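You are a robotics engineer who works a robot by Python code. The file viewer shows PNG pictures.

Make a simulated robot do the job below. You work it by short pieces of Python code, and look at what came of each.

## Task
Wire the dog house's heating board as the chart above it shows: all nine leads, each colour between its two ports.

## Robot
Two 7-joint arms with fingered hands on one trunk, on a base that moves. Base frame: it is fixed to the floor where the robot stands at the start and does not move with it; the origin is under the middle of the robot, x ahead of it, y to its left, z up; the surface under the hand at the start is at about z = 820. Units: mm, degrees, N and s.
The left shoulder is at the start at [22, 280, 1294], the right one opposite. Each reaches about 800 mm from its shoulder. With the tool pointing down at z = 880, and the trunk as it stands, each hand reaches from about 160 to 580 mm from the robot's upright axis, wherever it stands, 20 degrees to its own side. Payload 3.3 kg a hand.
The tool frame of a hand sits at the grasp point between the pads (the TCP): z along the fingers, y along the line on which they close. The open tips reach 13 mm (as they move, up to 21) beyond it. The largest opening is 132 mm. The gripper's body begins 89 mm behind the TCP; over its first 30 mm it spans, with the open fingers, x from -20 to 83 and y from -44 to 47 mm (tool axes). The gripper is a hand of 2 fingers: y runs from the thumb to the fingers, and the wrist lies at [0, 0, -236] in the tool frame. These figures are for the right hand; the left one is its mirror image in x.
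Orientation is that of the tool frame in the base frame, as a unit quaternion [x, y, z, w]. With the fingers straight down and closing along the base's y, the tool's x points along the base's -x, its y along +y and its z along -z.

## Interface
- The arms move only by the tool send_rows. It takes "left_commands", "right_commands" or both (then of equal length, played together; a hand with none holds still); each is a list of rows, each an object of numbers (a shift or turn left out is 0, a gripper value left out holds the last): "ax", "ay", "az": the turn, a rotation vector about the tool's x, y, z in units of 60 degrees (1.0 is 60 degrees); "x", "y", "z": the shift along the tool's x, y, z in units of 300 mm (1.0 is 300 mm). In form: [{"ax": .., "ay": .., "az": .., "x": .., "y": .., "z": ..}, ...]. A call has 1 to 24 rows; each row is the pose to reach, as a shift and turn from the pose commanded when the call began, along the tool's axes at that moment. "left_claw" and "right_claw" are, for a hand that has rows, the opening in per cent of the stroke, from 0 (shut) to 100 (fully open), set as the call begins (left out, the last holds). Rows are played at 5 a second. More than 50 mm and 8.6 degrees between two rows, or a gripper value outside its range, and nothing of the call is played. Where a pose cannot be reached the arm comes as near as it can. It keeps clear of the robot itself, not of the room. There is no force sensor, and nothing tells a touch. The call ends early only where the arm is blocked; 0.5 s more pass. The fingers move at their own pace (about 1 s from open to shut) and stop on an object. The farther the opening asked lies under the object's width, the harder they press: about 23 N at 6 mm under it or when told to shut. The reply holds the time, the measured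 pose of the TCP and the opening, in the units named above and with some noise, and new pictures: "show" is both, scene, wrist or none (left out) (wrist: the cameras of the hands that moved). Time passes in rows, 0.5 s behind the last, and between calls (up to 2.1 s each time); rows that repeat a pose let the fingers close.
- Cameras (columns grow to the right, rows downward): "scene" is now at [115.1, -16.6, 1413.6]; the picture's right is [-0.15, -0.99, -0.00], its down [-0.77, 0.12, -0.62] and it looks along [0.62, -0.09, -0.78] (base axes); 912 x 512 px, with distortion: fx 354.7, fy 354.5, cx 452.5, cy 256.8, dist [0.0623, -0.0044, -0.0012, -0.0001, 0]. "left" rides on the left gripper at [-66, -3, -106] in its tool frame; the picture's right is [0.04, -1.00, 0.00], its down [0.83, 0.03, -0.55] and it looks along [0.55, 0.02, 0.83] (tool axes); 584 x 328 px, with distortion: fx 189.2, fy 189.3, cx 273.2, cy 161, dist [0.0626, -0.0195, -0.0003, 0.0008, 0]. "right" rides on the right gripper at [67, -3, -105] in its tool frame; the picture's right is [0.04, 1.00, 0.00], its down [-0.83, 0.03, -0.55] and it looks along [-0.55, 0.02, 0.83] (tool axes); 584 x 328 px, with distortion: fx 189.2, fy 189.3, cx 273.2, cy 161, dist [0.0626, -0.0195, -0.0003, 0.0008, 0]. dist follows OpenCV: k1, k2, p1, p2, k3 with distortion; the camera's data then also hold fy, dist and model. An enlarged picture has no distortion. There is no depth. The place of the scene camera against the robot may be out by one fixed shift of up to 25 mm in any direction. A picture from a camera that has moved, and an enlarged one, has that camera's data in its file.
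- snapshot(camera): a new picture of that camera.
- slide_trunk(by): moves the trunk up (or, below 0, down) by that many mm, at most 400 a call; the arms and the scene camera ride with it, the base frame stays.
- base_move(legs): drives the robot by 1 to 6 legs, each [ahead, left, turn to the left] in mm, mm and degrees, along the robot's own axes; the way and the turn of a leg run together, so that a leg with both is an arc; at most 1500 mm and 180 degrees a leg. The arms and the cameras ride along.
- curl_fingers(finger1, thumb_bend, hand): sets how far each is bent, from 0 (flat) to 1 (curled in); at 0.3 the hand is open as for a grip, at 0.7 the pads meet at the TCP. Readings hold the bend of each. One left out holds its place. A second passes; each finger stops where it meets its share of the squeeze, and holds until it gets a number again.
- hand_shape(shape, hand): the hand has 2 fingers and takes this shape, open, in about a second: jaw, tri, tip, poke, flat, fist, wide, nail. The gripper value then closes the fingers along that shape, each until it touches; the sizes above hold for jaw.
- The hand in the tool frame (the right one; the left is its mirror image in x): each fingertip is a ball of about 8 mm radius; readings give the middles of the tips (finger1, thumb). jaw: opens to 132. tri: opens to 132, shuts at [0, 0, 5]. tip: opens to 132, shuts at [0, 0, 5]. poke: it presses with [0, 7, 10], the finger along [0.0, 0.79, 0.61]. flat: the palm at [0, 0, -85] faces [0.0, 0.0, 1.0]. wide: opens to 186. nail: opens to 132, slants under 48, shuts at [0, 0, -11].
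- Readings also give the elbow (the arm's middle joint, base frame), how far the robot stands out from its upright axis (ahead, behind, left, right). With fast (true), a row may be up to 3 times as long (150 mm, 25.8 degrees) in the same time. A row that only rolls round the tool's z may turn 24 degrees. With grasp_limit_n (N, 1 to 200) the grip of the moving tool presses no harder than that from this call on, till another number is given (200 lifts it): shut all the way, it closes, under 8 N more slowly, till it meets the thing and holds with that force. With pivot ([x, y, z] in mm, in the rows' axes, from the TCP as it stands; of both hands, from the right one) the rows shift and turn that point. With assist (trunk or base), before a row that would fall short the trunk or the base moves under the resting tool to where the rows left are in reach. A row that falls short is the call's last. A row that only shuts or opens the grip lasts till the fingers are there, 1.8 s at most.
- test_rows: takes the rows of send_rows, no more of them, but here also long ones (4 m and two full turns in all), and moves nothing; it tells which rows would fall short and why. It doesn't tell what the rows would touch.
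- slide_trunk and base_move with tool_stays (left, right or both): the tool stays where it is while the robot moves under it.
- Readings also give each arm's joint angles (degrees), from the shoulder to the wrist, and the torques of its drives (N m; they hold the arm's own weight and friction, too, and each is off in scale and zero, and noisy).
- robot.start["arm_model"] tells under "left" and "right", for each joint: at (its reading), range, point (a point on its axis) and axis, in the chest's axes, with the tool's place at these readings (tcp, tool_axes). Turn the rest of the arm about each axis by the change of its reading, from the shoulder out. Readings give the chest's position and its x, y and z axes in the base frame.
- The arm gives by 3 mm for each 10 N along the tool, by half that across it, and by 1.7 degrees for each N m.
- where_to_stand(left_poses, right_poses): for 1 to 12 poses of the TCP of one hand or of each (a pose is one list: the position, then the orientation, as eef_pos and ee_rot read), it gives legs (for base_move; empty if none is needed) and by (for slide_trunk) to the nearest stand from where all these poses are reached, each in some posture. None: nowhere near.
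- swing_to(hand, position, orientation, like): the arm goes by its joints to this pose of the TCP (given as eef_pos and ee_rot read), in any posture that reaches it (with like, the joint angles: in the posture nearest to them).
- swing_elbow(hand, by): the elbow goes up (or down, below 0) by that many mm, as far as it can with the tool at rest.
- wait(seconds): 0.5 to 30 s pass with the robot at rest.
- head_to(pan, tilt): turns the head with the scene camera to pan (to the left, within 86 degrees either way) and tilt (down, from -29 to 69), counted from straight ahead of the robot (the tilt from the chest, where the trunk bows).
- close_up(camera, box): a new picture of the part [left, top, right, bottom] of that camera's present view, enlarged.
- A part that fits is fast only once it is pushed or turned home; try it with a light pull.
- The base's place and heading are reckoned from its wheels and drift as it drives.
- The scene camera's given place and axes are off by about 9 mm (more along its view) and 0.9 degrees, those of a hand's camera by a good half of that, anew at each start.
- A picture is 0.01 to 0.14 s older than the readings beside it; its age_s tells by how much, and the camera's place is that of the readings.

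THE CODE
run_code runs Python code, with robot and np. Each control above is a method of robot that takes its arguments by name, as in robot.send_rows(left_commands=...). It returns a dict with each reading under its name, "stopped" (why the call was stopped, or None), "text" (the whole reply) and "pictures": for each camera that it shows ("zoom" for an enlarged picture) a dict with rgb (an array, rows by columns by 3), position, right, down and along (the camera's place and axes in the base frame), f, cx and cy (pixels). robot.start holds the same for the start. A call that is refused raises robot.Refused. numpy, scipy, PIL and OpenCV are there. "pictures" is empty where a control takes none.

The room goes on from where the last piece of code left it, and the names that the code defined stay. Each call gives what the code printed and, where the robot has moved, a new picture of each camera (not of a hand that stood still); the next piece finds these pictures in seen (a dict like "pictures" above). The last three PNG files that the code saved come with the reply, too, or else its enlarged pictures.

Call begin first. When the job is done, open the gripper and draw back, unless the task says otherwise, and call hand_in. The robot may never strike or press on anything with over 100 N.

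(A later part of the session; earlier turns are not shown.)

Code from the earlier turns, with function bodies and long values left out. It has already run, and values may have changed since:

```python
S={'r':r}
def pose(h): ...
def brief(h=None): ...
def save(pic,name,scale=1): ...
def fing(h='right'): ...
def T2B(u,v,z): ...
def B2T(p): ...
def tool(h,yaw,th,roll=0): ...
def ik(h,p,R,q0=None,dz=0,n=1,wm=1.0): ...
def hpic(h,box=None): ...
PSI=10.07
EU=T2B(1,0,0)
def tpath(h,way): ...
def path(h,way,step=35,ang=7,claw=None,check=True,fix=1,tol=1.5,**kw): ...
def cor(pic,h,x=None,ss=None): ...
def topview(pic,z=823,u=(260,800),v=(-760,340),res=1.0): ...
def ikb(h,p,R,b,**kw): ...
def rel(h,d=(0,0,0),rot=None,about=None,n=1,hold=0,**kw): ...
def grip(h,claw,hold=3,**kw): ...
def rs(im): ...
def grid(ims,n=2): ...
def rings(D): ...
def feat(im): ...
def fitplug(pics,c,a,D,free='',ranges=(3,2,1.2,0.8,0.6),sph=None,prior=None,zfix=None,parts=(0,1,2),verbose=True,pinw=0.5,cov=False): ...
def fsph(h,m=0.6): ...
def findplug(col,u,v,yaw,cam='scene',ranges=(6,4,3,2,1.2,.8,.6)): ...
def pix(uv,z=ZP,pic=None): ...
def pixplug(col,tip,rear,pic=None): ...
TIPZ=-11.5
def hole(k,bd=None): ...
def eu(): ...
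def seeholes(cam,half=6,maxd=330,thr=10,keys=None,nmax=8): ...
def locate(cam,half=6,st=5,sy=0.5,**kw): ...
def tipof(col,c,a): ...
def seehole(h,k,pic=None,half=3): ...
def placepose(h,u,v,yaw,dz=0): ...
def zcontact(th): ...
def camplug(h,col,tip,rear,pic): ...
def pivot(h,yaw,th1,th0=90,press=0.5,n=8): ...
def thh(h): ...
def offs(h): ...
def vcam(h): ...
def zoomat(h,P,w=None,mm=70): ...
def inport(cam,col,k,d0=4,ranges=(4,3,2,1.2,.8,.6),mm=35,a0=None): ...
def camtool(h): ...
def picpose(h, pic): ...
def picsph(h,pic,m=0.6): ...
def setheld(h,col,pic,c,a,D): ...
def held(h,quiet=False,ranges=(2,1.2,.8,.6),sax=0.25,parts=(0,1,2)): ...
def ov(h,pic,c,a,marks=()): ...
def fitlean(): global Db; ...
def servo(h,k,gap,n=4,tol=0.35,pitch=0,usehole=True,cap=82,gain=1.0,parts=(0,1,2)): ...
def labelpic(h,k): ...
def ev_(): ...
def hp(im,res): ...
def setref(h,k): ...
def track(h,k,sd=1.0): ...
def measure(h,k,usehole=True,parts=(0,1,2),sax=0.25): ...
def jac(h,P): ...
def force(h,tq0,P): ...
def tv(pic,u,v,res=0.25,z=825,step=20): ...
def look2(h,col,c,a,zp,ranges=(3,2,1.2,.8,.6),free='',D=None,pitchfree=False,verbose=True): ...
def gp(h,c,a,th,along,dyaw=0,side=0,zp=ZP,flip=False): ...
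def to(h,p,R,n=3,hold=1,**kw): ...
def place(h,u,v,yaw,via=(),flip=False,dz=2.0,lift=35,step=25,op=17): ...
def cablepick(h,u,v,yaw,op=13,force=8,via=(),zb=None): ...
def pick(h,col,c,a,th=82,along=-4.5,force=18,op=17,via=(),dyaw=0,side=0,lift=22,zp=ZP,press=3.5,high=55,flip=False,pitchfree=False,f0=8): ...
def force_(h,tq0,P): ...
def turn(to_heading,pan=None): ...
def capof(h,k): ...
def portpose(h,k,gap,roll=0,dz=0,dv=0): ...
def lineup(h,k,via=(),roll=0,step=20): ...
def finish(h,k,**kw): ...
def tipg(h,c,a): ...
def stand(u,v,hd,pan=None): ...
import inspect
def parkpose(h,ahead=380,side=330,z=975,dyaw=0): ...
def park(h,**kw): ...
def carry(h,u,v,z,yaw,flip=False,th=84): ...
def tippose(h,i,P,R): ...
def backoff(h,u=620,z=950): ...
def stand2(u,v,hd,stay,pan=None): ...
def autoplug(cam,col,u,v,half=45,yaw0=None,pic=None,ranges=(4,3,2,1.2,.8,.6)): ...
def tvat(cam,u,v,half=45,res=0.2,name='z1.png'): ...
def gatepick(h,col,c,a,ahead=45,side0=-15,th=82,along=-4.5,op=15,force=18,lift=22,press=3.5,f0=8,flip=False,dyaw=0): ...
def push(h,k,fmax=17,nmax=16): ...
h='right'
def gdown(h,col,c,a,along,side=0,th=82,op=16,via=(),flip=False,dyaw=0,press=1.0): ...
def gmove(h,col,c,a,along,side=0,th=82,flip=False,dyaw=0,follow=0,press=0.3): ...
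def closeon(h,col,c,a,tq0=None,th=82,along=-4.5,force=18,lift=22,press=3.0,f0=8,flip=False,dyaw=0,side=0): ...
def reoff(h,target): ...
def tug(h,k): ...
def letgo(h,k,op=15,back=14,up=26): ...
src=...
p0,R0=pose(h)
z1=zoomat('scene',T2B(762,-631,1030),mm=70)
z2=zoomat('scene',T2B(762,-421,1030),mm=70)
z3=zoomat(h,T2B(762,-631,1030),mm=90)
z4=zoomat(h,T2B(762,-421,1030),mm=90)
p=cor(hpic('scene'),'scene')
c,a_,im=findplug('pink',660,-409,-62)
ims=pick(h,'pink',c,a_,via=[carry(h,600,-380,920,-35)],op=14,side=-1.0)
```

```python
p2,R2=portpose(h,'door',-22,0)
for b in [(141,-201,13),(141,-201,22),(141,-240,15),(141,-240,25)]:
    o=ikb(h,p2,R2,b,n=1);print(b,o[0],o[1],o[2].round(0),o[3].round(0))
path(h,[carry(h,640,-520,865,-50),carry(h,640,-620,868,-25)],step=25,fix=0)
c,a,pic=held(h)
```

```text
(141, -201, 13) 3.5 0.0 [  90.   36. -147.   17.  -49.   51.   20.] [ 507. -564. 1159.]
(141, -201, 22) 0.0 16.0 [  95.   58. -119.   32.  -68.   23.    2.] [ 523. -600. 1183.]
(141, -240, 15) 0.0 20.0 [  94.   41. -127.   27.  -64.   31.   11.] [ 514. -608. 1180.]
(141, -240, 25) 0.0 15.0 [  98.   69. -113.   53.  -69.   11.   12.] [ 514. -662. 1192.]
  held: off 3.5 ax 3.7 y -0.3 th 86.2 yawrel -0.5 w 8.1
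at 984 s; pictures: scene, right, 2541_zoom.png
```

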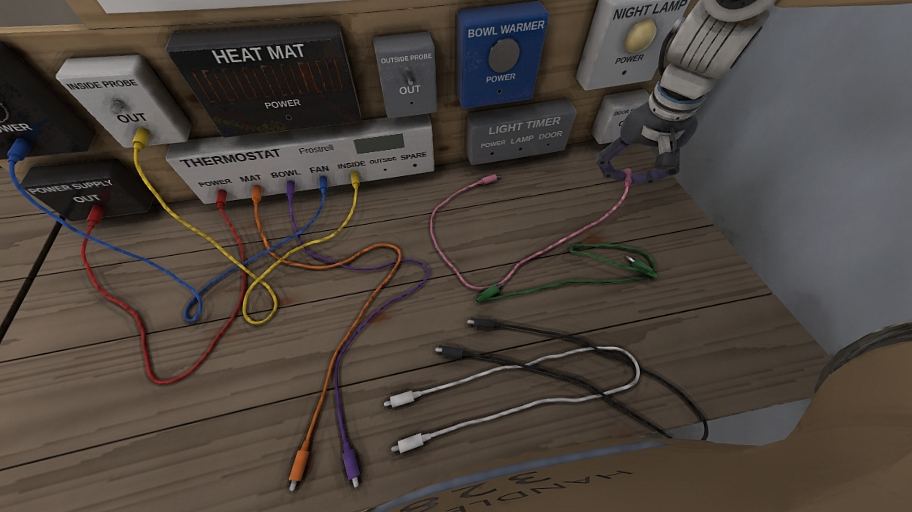

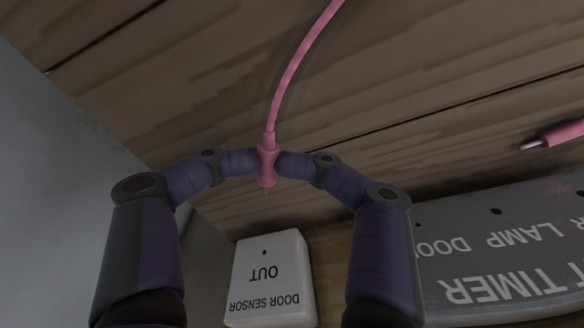

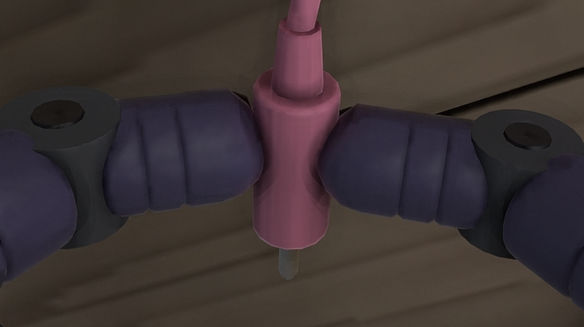

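```python
stand2(141,-215,22,'right',pan=-45)
locate('scene',half=9,keys=['heat','warmer','LPOWER','LLAMP','LDOOR','oprobe','SPARE','OUTSIDE'])
ims,ok=lineup(h,'door',via=[carry(h,660,-675,866,-5,th=81)],roll=0,step=25)
save(grid(ims),'z1.png');print(ok,B2T(S['r']['right_elbow']))
```

```text
base [ 146.  -217.2   22. ] None
board [ 1.28  1.81 -0.73] yaw 0.23 {'oprobe': 0.07, 'heat': 0.05, 'warmer': 0.06, 'SPARE': 0.11, 'OUTSIDE': 0.11, 'LPOWER': 0.05, 'LLAMP': 0.08, 'LDOOR': 0.08}
  held: off 3.5 ax 3.6 y -0.4 th 86.1 yawrel -0.9 w 7.6
board [0.95 1.08 1.04] yaw 0.22 {'door': 0.02, 'LDOOR': 0.1, 'LLAMP': 0.11}
  gap 32.9 dv 0.03 dz -0.68 | yaw -0.4 pitch 4.7 | hole | off 3.5 ax 3.6 th 86.1 hand 81.4 w 7.6 | tq [10.26, -3.7, 4.13, -0.83, 0.17, -0.17]
  gap 13.9 dv -0.25 dz 1.84 | yaw -0.4 pitch 4.9 | hole | off 3.6 ax 3.6 th 86.5 hand 81.6 w 7.6 | tq [10.32, -3.47, 3.54, -1.47, 0.33, -0.14]
board [1.27 3.22 0.59] yaw 0.17 {'door': 0.09, 'LDOOR': 0.43, 'LLAMP': 0.31}
  gap 13.8 dv -0.23 dz 1.92 | yaw -0.4 pitch 4.9 | trk 1.00 [-0.1  0.   0.1] | off 3.6 ax 3.6 th 86.6 hand 81.6 w 7.6 | tq [10.32, -3.47, 3.54, -1.47, 0.33, -0.14]
  gap 2.0 dv 0.50 dz -1.82 | yaw -0.3 pitch 4.8 | trk 0.99 [-0.3 -0.7  0.2] | off 3.5 ax 3.6 th 86.2 hand 81.5 w 7.6 | tq [11.91, -3.21, 3.56, -1.54, 0.36, -0.16]
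  gap 2.4 dv 0.18 dz 0.17 | yaw -0.5 pitch 4.5 | trk 0.99 [-0.7 -0.6 -0.6] | off 3.5 ax 3.6 th 86.1 hand 81.5 w 7.6 | tq [11.31, -3.61, 3.46, -2.02, 0.3, -0.04]
True [ 487.33 -667.29 1206.4 ]
at 993 s; pictures: scene, right, left, z1.png
```

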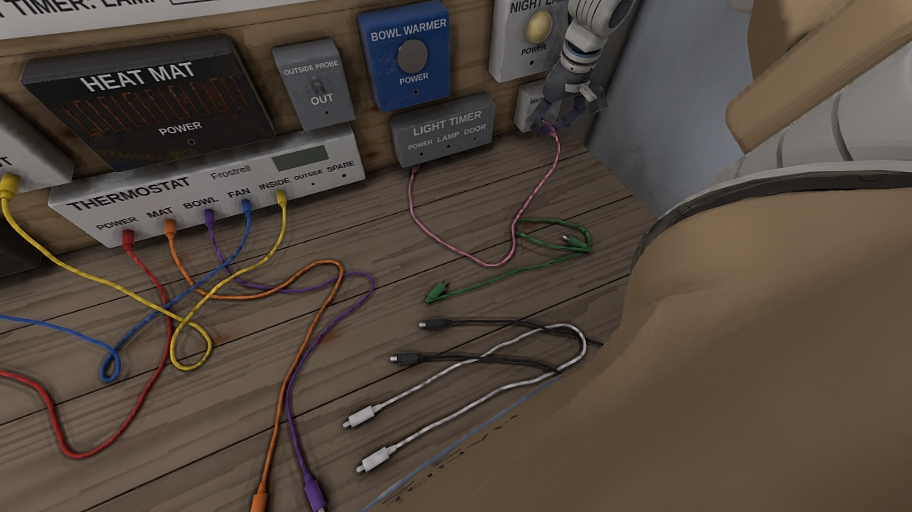

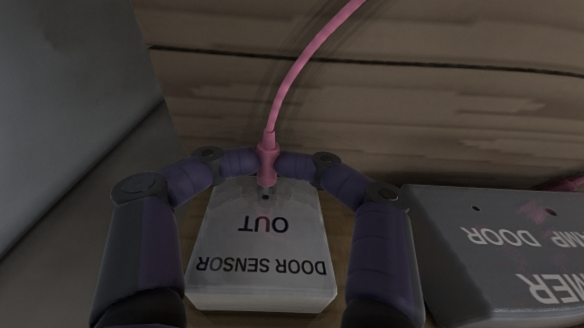

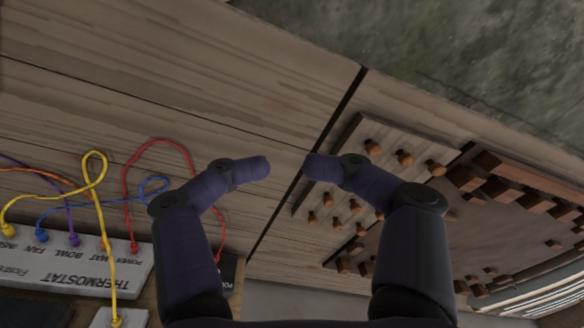

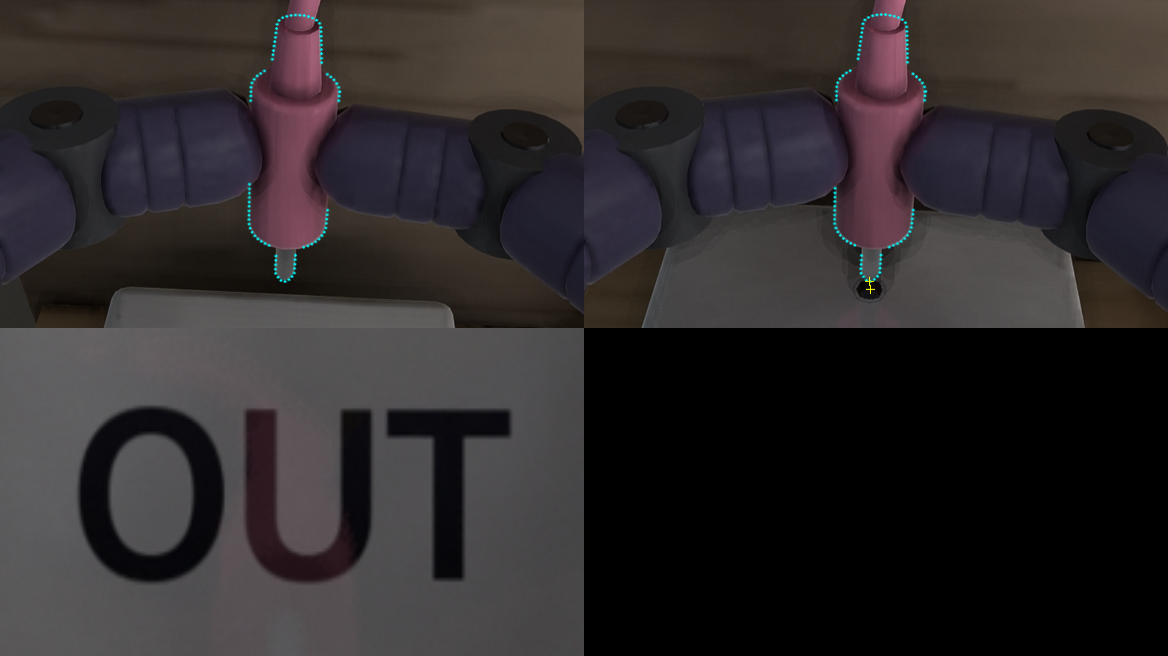

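```python
finish(h,'door')
```

```text
gap 2.3 dv 0.18 dz 0.22 | yaw -0.5 pitch 4.5 | trk 1.00 [-0.1  0.   0. ] | off 3.5 ax 3.6 th 86.0 hand 81.5 w 7.6 | tq [11.31, -3.61, 3.46, -2.02, 0.3, -0.04]
  gap 0.2 dv -0.04 dz 0.28 | yaw -0.4 pitch 4.6 | trk 0.99 [0.7 0.  0.5] | off 3.5 ax 3.6 th 86.2 hand 81.5 w 7.6 | tq [11.98, -2.77, 3.48, -1.55, 0.27, -0.16]
      F [-0.45 -0.41  1.07]
  gap -1.8 dv -0.19 dz -0.53 | yaw -0.5 pitch 6.8 | trk 0.99 [-0.4  0.3  0.5] | off 3.9 ax 3.7 th 88.2 hand 81.5 w 7.6 | tq [11.32, -3.58, 3.41, -2.34, 0.5, 0.02]
      F [ 0.77  0.15 -0.91]
  gap -3.1 dv 0.09 dz -1.03 | yaw -0.8 pitch 3.4 | trk 0.99 [-0.6 -0.4 -0. ] | off 4.0 ax 3.8 th 84.8 hand 81.5 w 7.5 | tq [12.19, -3.68, 3.43, -2.57, 0.5, -0.14]
      F [ 0.51 -0.43  0.82]
  gap -4.3 dv 0.13 dz -0.93 | yaw -0.2 pitch 3.2 | trk 0.99 [ 0.1 -0.7 -0.1] | off 3.8 ax 3.6 th 84.6 hand 81.5 w 8.0 | tq [12.8, -3.28, 3.76, -2.75, 1.02, -0.42]
      F [ 2.45 -1.21  0.82]
  gap -8.1 dv 0.12 dz -0.96 | yaw -0.7 pitch 3.8 | trk 0.98 [ 0.7  1.2 -1.2] | off 3.9 ax 3.6 th 85.3 hand 81.5 w 7.6 | tq [13.3, -2.65, 3.86, -2.61, 1.04, -0.65]
      F [ 2.18 -1.94  2.49]
  gap -9.0 dv 0.10 dz -0.96 | yaw -1.6 pitch 4.4 | trk 0.97 [ 1.2 -0.7  1.1] | off 3.9 ax 3.4 th 85.9 hand 81.6 w 7.6 | tq [14.57, -3.63, 4.62, -2.67, 2.66, -0.49]
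      F [ 8.05 -1.05 -0.69]
  gap -10.4 dv 0.17 dz -1.06 | yaw -1.2 pitch 4.3 | trk 0.95 [-2.2  0.4 -1.4] | off 4.3 ax 3.2 th 86.1 hand 81.7 w 7.7 | tq [15.9, -4.02, 4.86, -3.86, 4.14, -0.84]
      F [13.73 -2.2  -2.86]
  gap -12.7 dv 0.06 dz -0.83 | yaw -0.3 pitch 4.3 | trk 0.96 [1.3 0.2 1.2] | off 4.4 ax 3.1 th 86.0 hand 81.6 w 7.7 | tq [15.94, -3.7, 4.46, -3.67, 3.39, -0.71]
      F [10.56 -2.02 -0.6 ]
  gap -15.1 dv -0.07 dz -0.19 | yaw 0.1 pitch 3.3 | trk 0.98 [0.1 0.1 0.6] | off 4.4 ax 3.1 th 84.9 hand 81.6 w 7.7 | tq [16.26, -3.12, 4.47, -3.39, 3.67, -1.02]
      F [11.77 -3.01 -0.74]
  gap -15.5 dv -0.04 dz 0.10 | yaw 0.0 pitch 2.1 | trk 0.97 [ 0.1 -0.3 -0.7] | off 4.9 ax 2.9 th 84.0 hand 81.8 w 7.7 | tq [18.92, -4.49, 5.6, -5.65, 6.03, -1.41]
      F [19.84 -4.21 -0.32]
  gap -14.6 dv -0.05 dz -0.47 | yaw 0.0 pitch 2.6 | trk 0.97 [-1.   0.7 -0.4] | off 3.8 ax 3.5 th 84.1 hand 81.6 w 8.1 | tq [10.48, -1.37, 2.06, -1.87, -1.0, 0.01]
tug F -4.9 moved 0.9
SEATED door
at 1007 s; pictures: scene, right, z1.png
```

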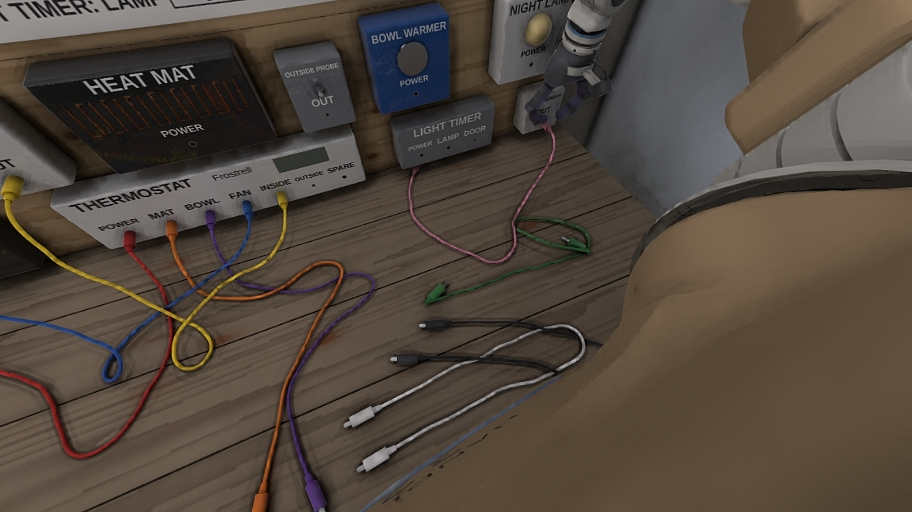

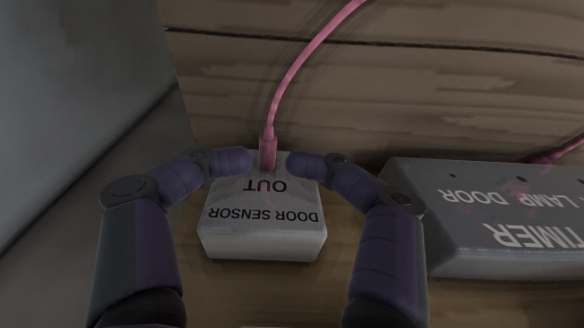

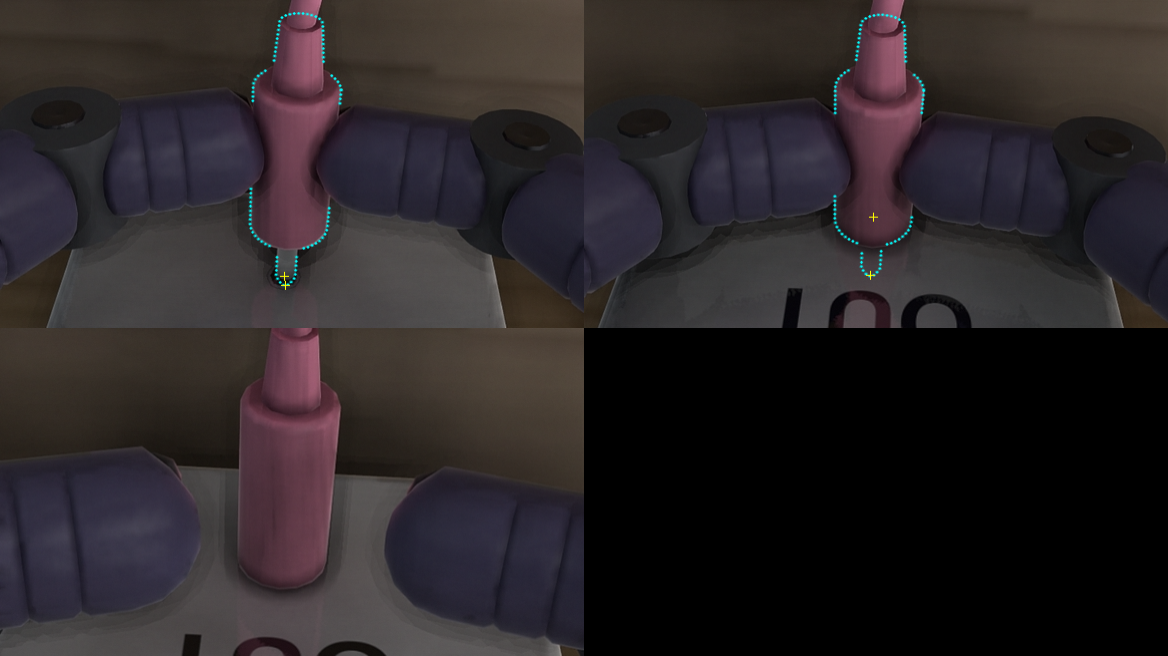

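```python
p0,R0=pose(h);path(h,[(p0-40*EU+[0,0,25],R0),(T2B(580,-620,960),tool(h,PSI,82))],fix=0)
stand(138,-205,12,pan=-25)
locate('scene',half=9)
p=cor(hpic('scene'),'scene');save(topview(p),'z0.png')
tvat('scene',690,-400,half=90,res=0.25);
```

```text
NOT IN REACH: right hand would fall short: row 2, 3, 4 (row 2: joint 3, 5 at its end (1 is at the shoulder); short by 4.0 mm and 0.0 degrees; another posture of the arm reaches the last pose; with assist the robot looks for a place from which the rows are in reach)
right fingertips at the last pose, as now bent (base frame): [[675.0, -492.0, 972.0], [682.0, -527.0, 972.0]]
Traceback (most recent call last):
  File "code160", line 2, in <module>
    p0,R0=pose(h);path(h,[(p0-40*EU+[0,0,25],R0),(T2B(580,-620,960),tool(h,PSI,82))],fix=0)
                  ~~~~^^^^^^^^^^^^^^^^^^^^^^^^^^^^^^^^^^^^^^^^^^^^^^^^^^^^^^^^^^^^^^^^^^^^^
  File "code23", line 23, in path
    if not ok: print('NOT IN REACH:',t);raise RuntimeError('reach')
                                        ^^^^^^^^^^^^^^^^^^^^^^^^^^^
RuntimeError: reach
at 1007 s; pictures: scene
```

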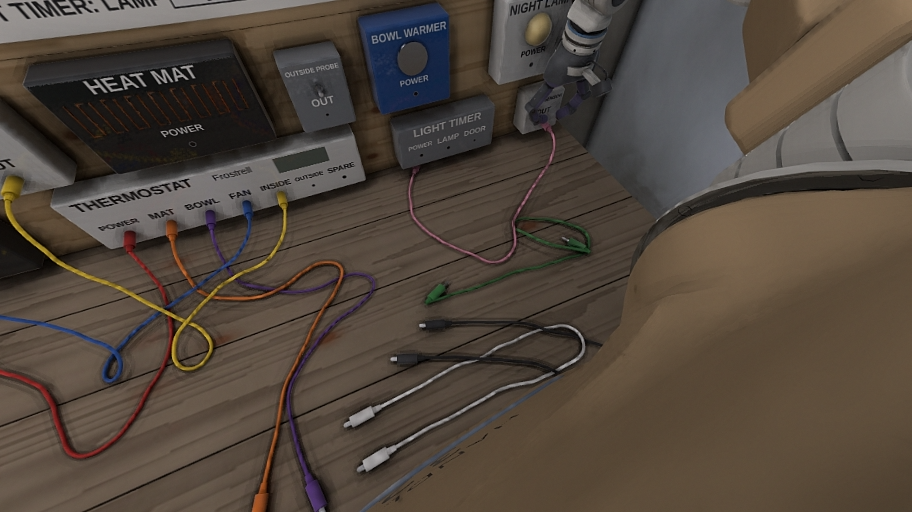

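```python
brief(h)
p0,R0=pose(h)
for w in [[(p0-40*EU+[0,0,10],R0),(T2B(640,-560,905),tool(h,PSI,82))],[(p0-50*EU+[0,0,10],R0),(T2B(620,-500,920),tool(h,PSI,82))],[(p0-40*EU+[0,0,25],R0),(T2B(600,-520,940),tool(h,PSI,85,-8))]]:
    print(tpath(h,w))
```

```text
right pos [844.3, -539.7, 882.0] rot [-0.095, 0.993, 0.006, 0.075] w 19.2 J [106.7, 69.0, -119.8, 57.5, -70.9, 11.2, 11.1] elb [597.4, -569.8, 1216.5]
t 1006.8 stopped None chest [187.4, -184.5, 1194.2] xyh [181.6, -188.3, 32.0]
(True, 'every row is in reach\nright fingertips at the last pose, as now bent (base frame): [[724.0, -422.0, 917.0], [730.0, -458.0, 916.0]]')
(True, 'every row is in reach\nright fingertips at the last pose, as now bent (base frame): [[694.0, -367.0, 932.0], [700.0, -402.0, 932.0]]')
(True, 'every row is in reach\nright fingertips at the last pose, as now bent (base frame): [[678.0, -388.0, 949.0], [684.0, -424.0, 954.0]]')
at 1007 s; pictures: scene
```

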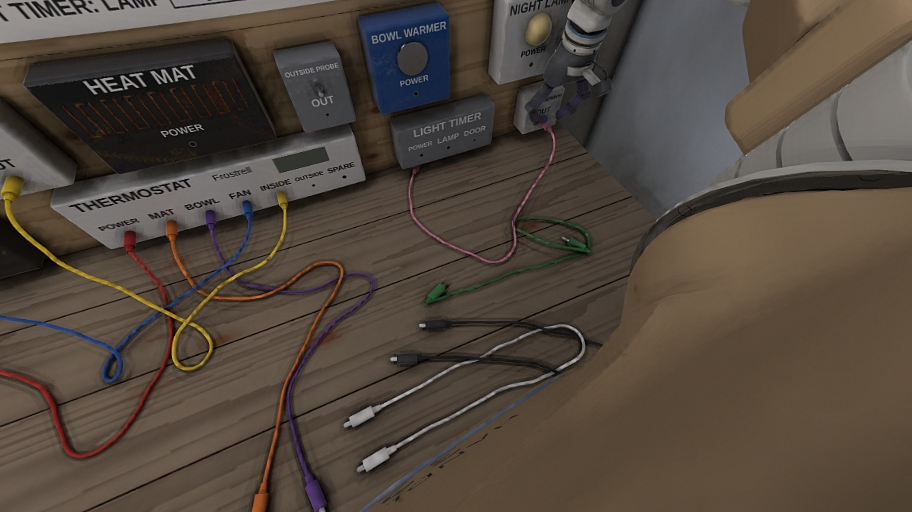

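```python
path(h,[(p0-45*EU+[0,0,15],R0),(T2B(590,-470,940),tool(h,PSI,82))],fix=0)
stand(138,-195,10,pan=-22)
locate('scene',half=9)
p=cor(hpic('scene'),'scene');save(topview(p),'z0.png')
tvat('scene',690,-400,half=90,res=0.25);
```

```text
base [ 133.6 -191.4    9.5] None
board [ 1.5   2.81 -0.79] yaw 0.31 {'oprobe': 0.03, 'heat': 0.05, 'warmer': 0.09, 'OUTSIDE': 0.06, 'SPARE': 0.07, 'LPOWER': 0.14, 'LLAMP': 0.13, 'lamp': 0.24}
at 1013 s; pictures: scene, right, left, z0.png, z1.png
```

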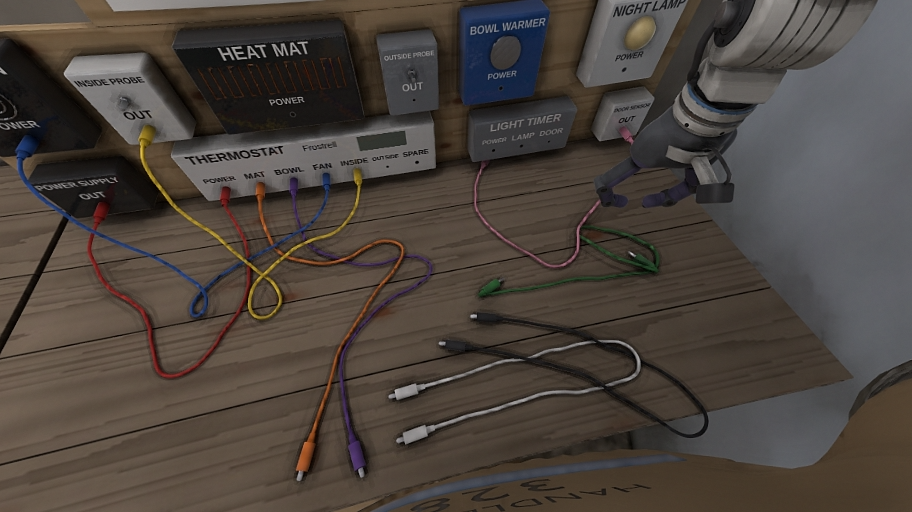

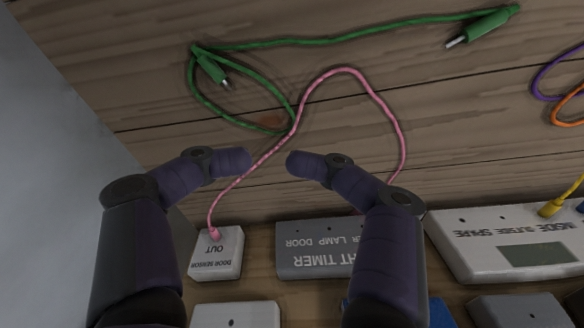

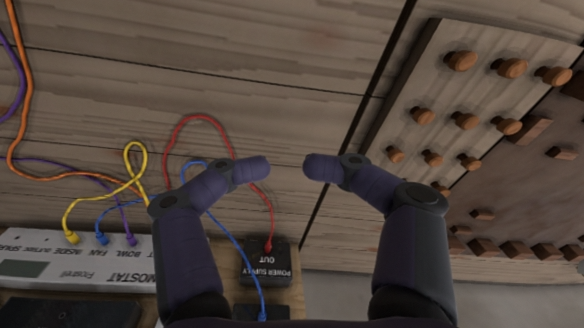

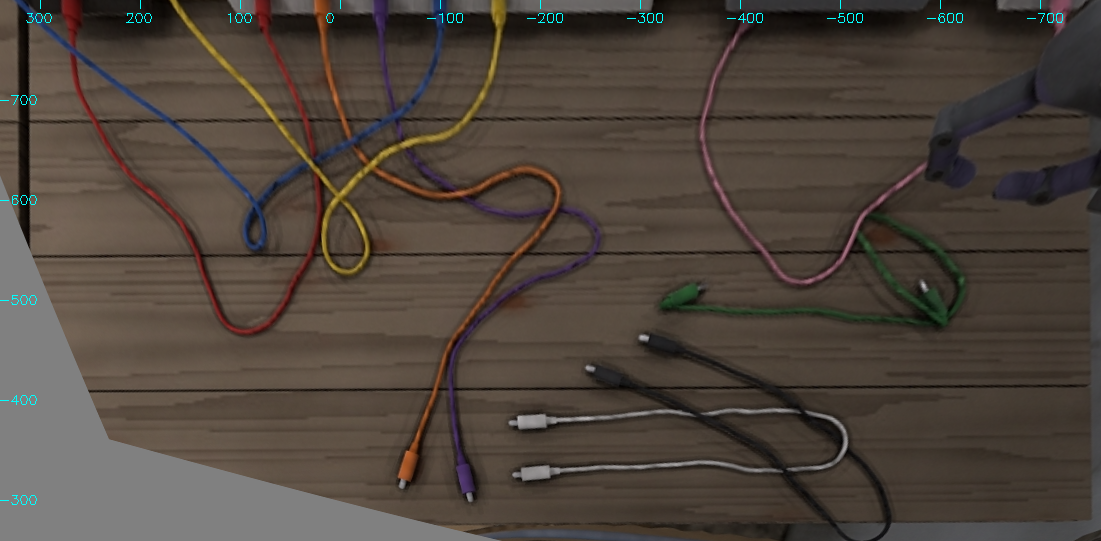

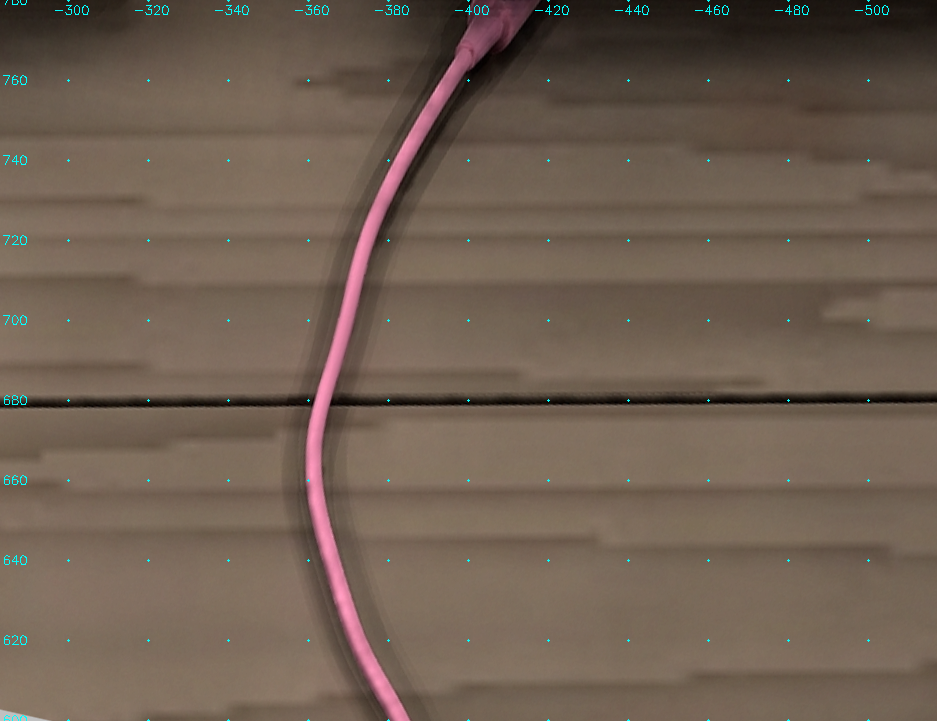

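```python
ims=cablepick(h,688,-366.5,-12,op=11,force=8,via=[(T2B(640,-400,915),tool(h,PSI-8,86))]) if False else None
def cablegrab(h,u,v,yaw,op=11,force=8,via=(),th=86):
    R=tool(h,PSI+yaw,th);b=T2B(u,v,zcontact(th));p=b-TIPZ*R.apply([0,0,1])
    path(h,list(via)+[(p+[0,0,45],R),(p+[0,0,20],R)],claw=op,fix=0);rel(h,hold=2)
    im0=zoomat(h,b,mm=52)['rgb'];to(h,p+[0,0,5],R,n=2);to(h,p-[0,0,2.0],R,n=2);im1=zoomat(h,b,mm=52)['rgb']
    grip(h,0,hold=4,grasp_limit_n=force);im2=zoomat(h,b,mm=52)['rgb']
    rel(h,[0,0,7],n=2,hold=0);fing(h);return [im0,im1,im2]
ims=cablegrab(h,688,-366.5,-12,via=[(T2B(640,-400,915),tool(h,PSI-8,86))])
R=pose(h)[1]
path(h,[(T2B(650,-348,822),R),(T2B(605,-322,822),tool(h,PSI-5,86))],step=10,fix=0);rel(h,hold=1)
save(grid(ims+[zoomat(h,T2B(700,-360,826),mm=70)['rgb']]),'z1.png')
```

```text
nail w 0.0 tips [[-0.3, 6.0, -11.0], [-0.2, -9.1, -11.4]] bend [0.75, 0.87]
at 1024 s; pictures: scene, right, z1.png
```

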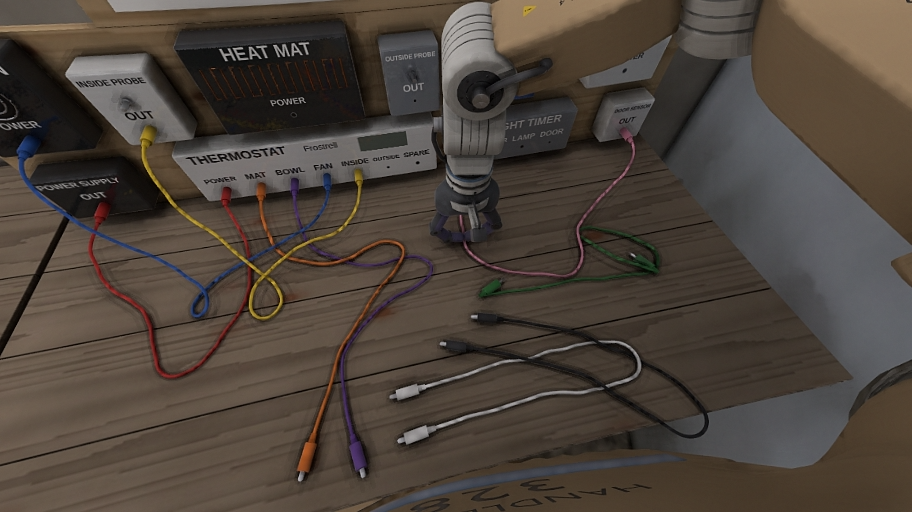

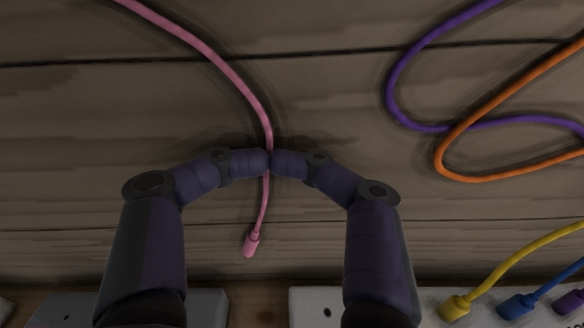

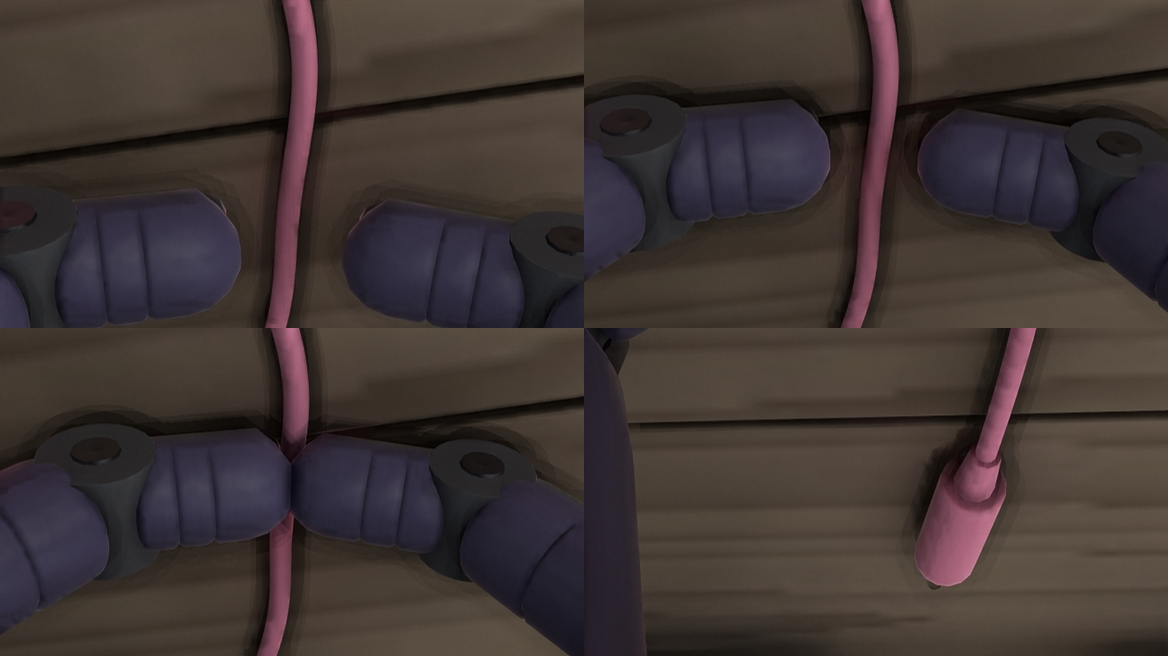

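```python
rel(h,-18*EU+[0,0,-4],n=3,hold=1);grip(h,22,hold=3);rel(h,[0,0,35],n=3)
path(h,[(T2B(660,-335,875),tool(h,PSI-15,84))],fix=0);rel(h,hold=1)
tvat(h,685,-345,half=55,res=0.17);
```

```text
at 1031 s; pictures: scene, right, z1.png
```

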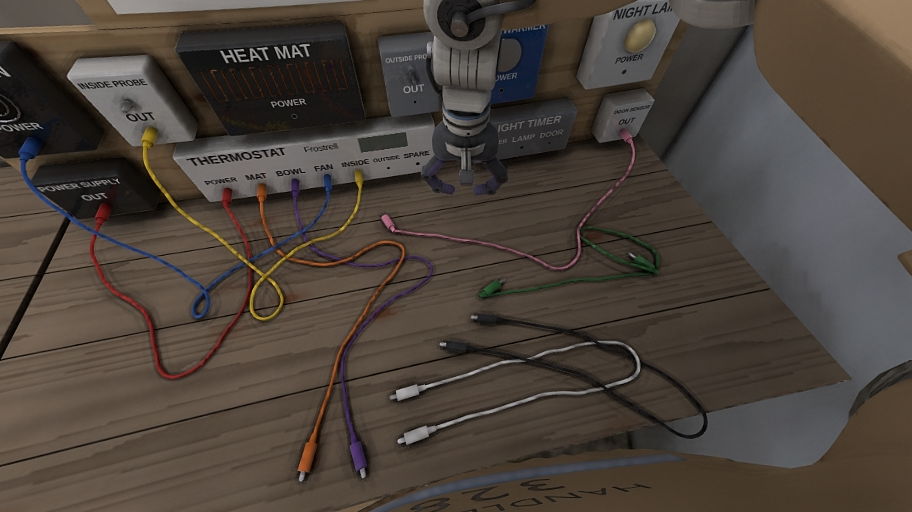

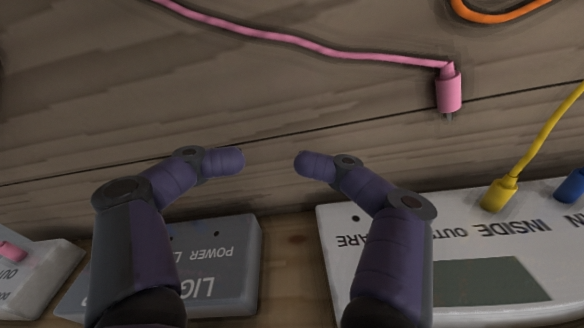

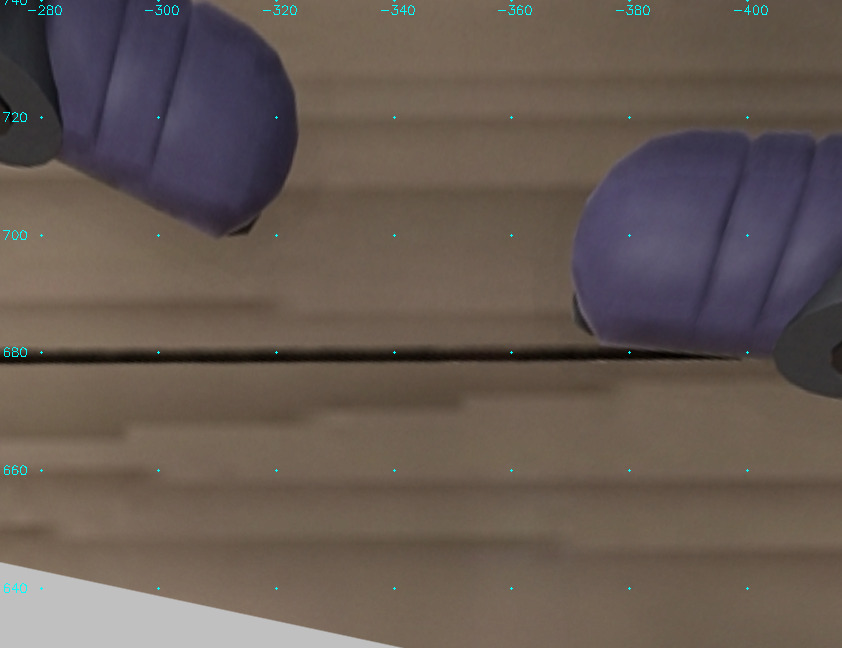

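```python
c,a_,im=pixplug('pink',(383,215),(392,230))
q=B2T(c);tvat('scene',q[0]-10,q[1],half=60,res=0.2);
p,R=gp(h,c,a_,82,-4.5);print(ik(h,p,R))
```

```text
fit c [ 669.35 -201.01  826.51] yaw 19.8 pitch 0.3 {} n 180 inl 0.98
(np.float64(0.0), np.float64(13.0), array([  88.91,   -9.78, -118.16,   36.17,  -64.21,   15.25,   41.88]), array([ 526.38, -255.75, 1168.55]), np.float64(0.27745387719922787))
at 1031 s; pictures: z1.png
```

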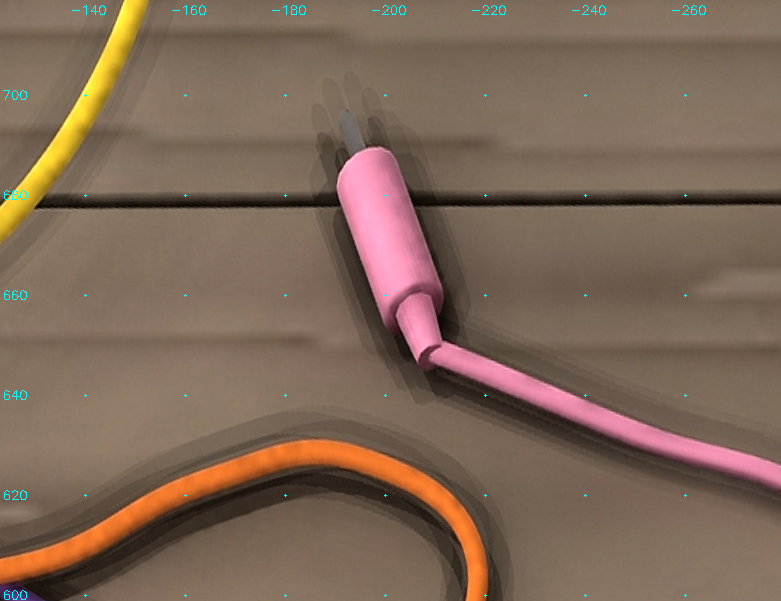

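```python
path(h,[(T2B(600,-320,900),tool(h,PSI+5,84))],fix=0)
stand(138,-185,18,pan=-25)
locate('scene',half=9)
c,a_,im=findplug('pink',q[0],q[1],20)
ims=pick(h,'pink',c,a_)
save(grid(ims),'z1.png');brief(h)
```

```text
base [ 142.7 -190.3   17.7] None
board [ 1.3   1.54 -0.75] yaw 0.22 {'heat': 0.07, 'warmer': 0.04, 'LPOWER': 0.08, 'LLAMP': 0.05, 'lamp': 0.1, 'LDOOR': 0.06}
fit c [ 671.47 -209.05  826.5 ] yaw 50.6 pitch -0.0 {} n 77 inl 0.51
fit c [ 674.91 -206.62  826.5 ] yaw 69.7 pitch 0.0 {} n 59 inl 0.53
down: err [-1.29  1.77  6.21] F [  9.94   2.85 -29.15]
fit c [ 673.16 -211.62  826.5 ] yaw 72.7 pitch -0.0 {'R': 9.25, 'r1': 3.92, 'r2': 2.9} n 35 inl 0.83
closed: off 5.2 ax 1.0 w 20.9
too few edges
  held: off 5.2 ax 1.0 y 1.9 th 82.0 yawrel -3.8 w 0.0
right pos [703.2, -90.4, 835.1] rot [-0.684, 0.726, 0.048, 0.049] w 0.0 J [100.4, 13.9, -126.0, 69.3, -52.0, 19.4, 2.1] elb [603.1, -301.1, 1220.1]
t 1044.0 stopped None chest [180.5, -154.9, 1191.1] xyh [173.7, -162.4, 27.8]
at 1044 s; pictures: scene, right, left, z1.png
```

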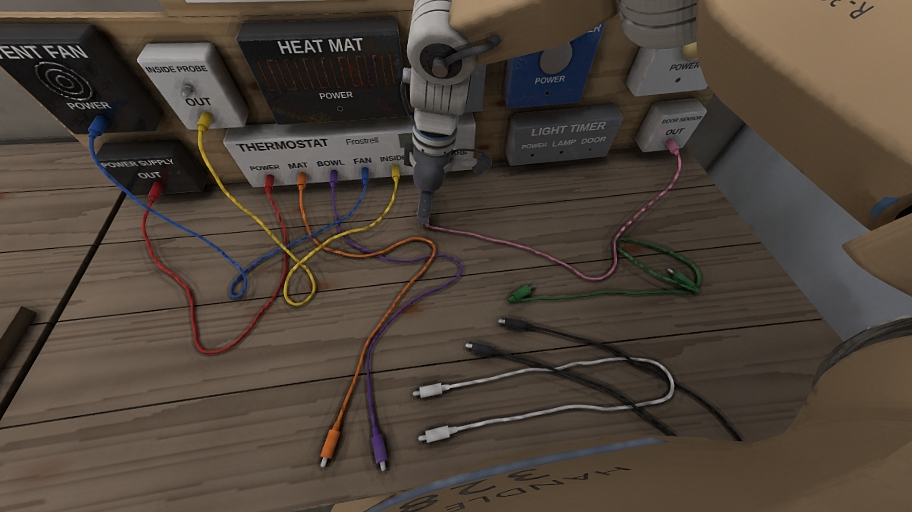

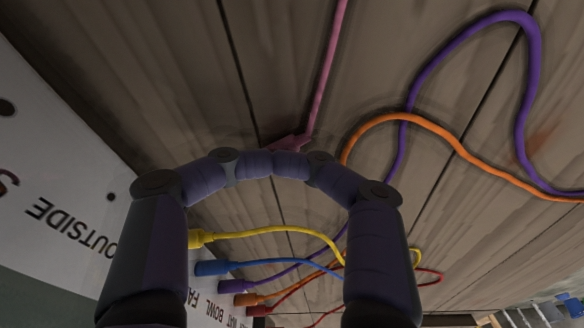

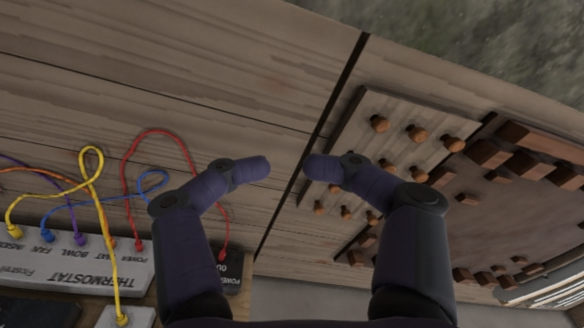

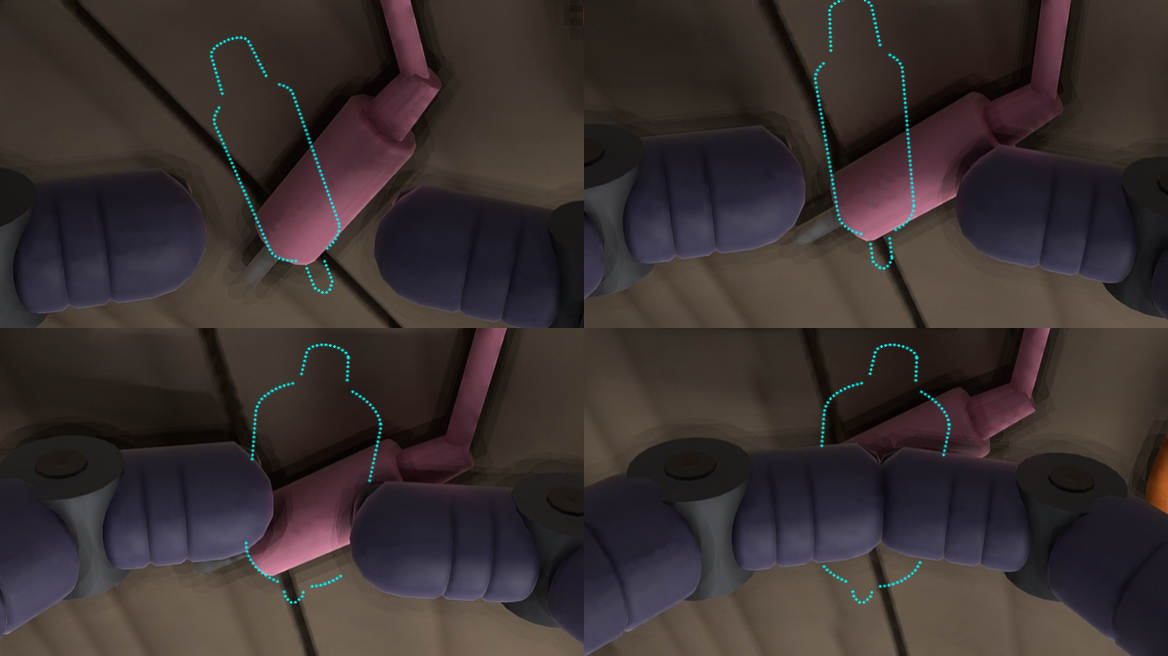

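```python
import io,contextlib,re
_fitplug=fitplug
FIT={}
def fitplug(*a,**k):
    vb=k.get('verbose',True);k['verbose']=True;b=io.StringIO()
    with contextlib.redirect_stdout(b):r=_fitplug(*a,**k)
    s=b.getvalue();m=re.search(r'n (\d+) inl ([\d.]+)',s);FIT.update(n=int(m.group(1)) if m else 0,inl=float(m.group(2)) if m else 0)
    if vb or not m:print(s,end='')
    return r
_look2=look2
def look2(*a,**k):
    r=_look2(*a,**k)
    if not k.get('free') and (FIT['n']<110 or FIT['inl']<0.75):save(r[4],'z1.png');raise RuntimeError('poor fit %s'%FIT)
    return r
_findplug=findplug
def findplug(*a,**k):
    r=_findplug(*a,**k)
    if FIT['n']<110 or FIT['inl']<0.8:save(r[2],'z1.png');raise RuntimeError('poor fit %s'%FIT)
    return r
path(h,[(T2B(655,-208,868),tool(h,PSI+18,82))],claw=17,fix=0);rel(h,hold=2)
tvat(h,665,-203,half=50,res=0.17);
```

```text
at 1047 s; pictures: scene, right, z1.png
```

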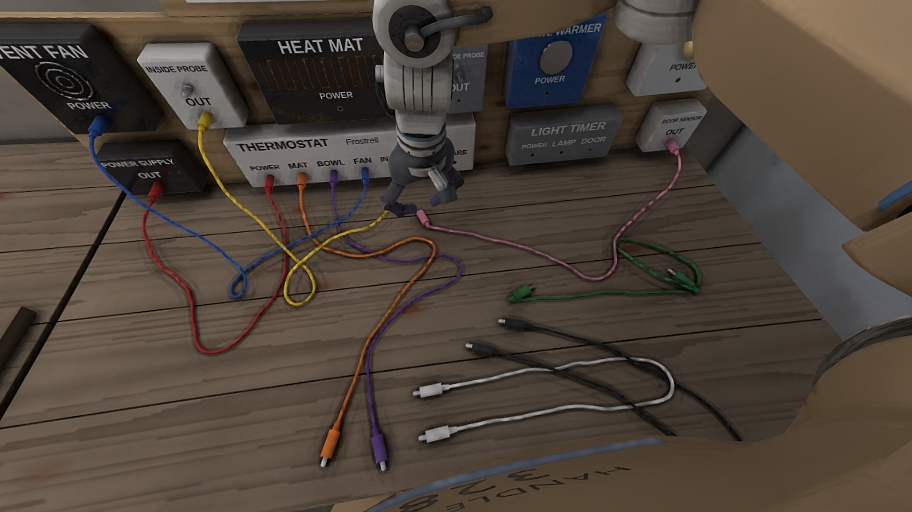

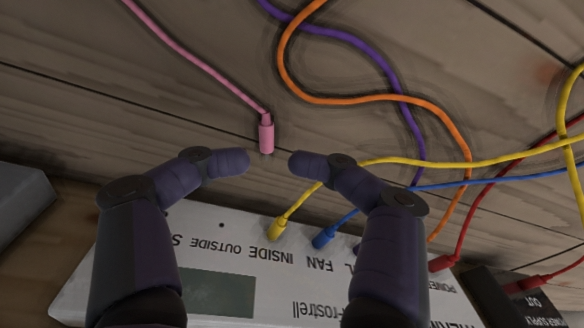

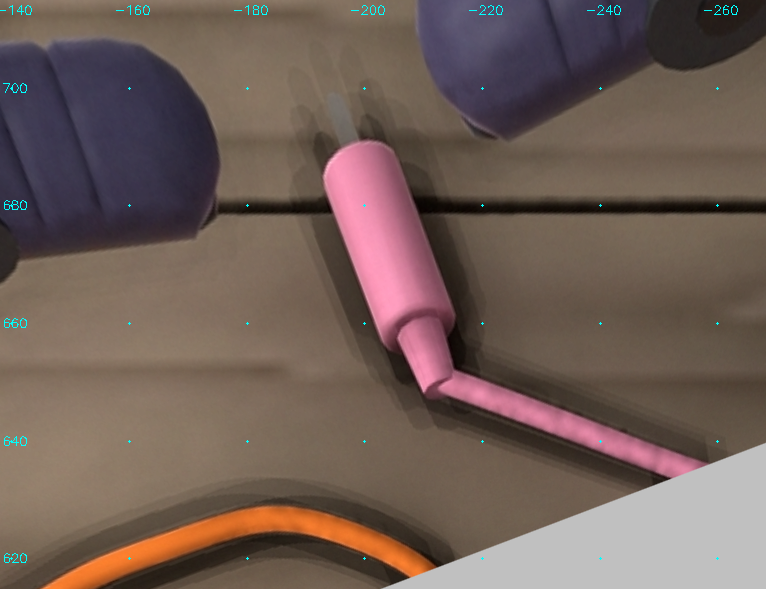

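```python
c,a_,im=findplug('pink',672,-204,20,cam=h)
ims=pick(h,'pink',c,a_,high=35)
save(grid(ims),'z1.png');brief(h)
```

```text
fit c [ 670.9  -204.62  826.53] yaw 20.3 pitch 0.3 {} n 180 inl 0.88
fit c [ 671.02 -205.55  826.54] yaw 20.3 pitch 0.3 {} n 183 inl 0.93
down: err [ 1.52  0.42 -0.39] F [  0.71   2.48 -11.38]
fit c [ 670.62 -203.94  826.51] yaw 20.5 pitch 0.3 {'R': 6.62, 'r1': 3.81, 'r2': 3.11} n 127 inl 0.92
closed: off 0.2 ax 3.1 w 13.5
  held: off 2.6 ax 3.3 y 0.4 th 82.2 yawrel 0.6 w 8.5
right pos [693.6, -85.1, 837.4] rot [-0.258, 0.964, 0.018, 0.067] w 8.5 J [95.0, 13.1, -111.4, 70.8, -66.9, 3.1, 57.3] elb [601.4, -296.2, 1197.2]
t 1053.6 stopped None chest [179.3, -154.8, 1193.3] xyh [173.7, -162.4, 27.8]
at 1054 s; pictures: scene, right, z1.png
```

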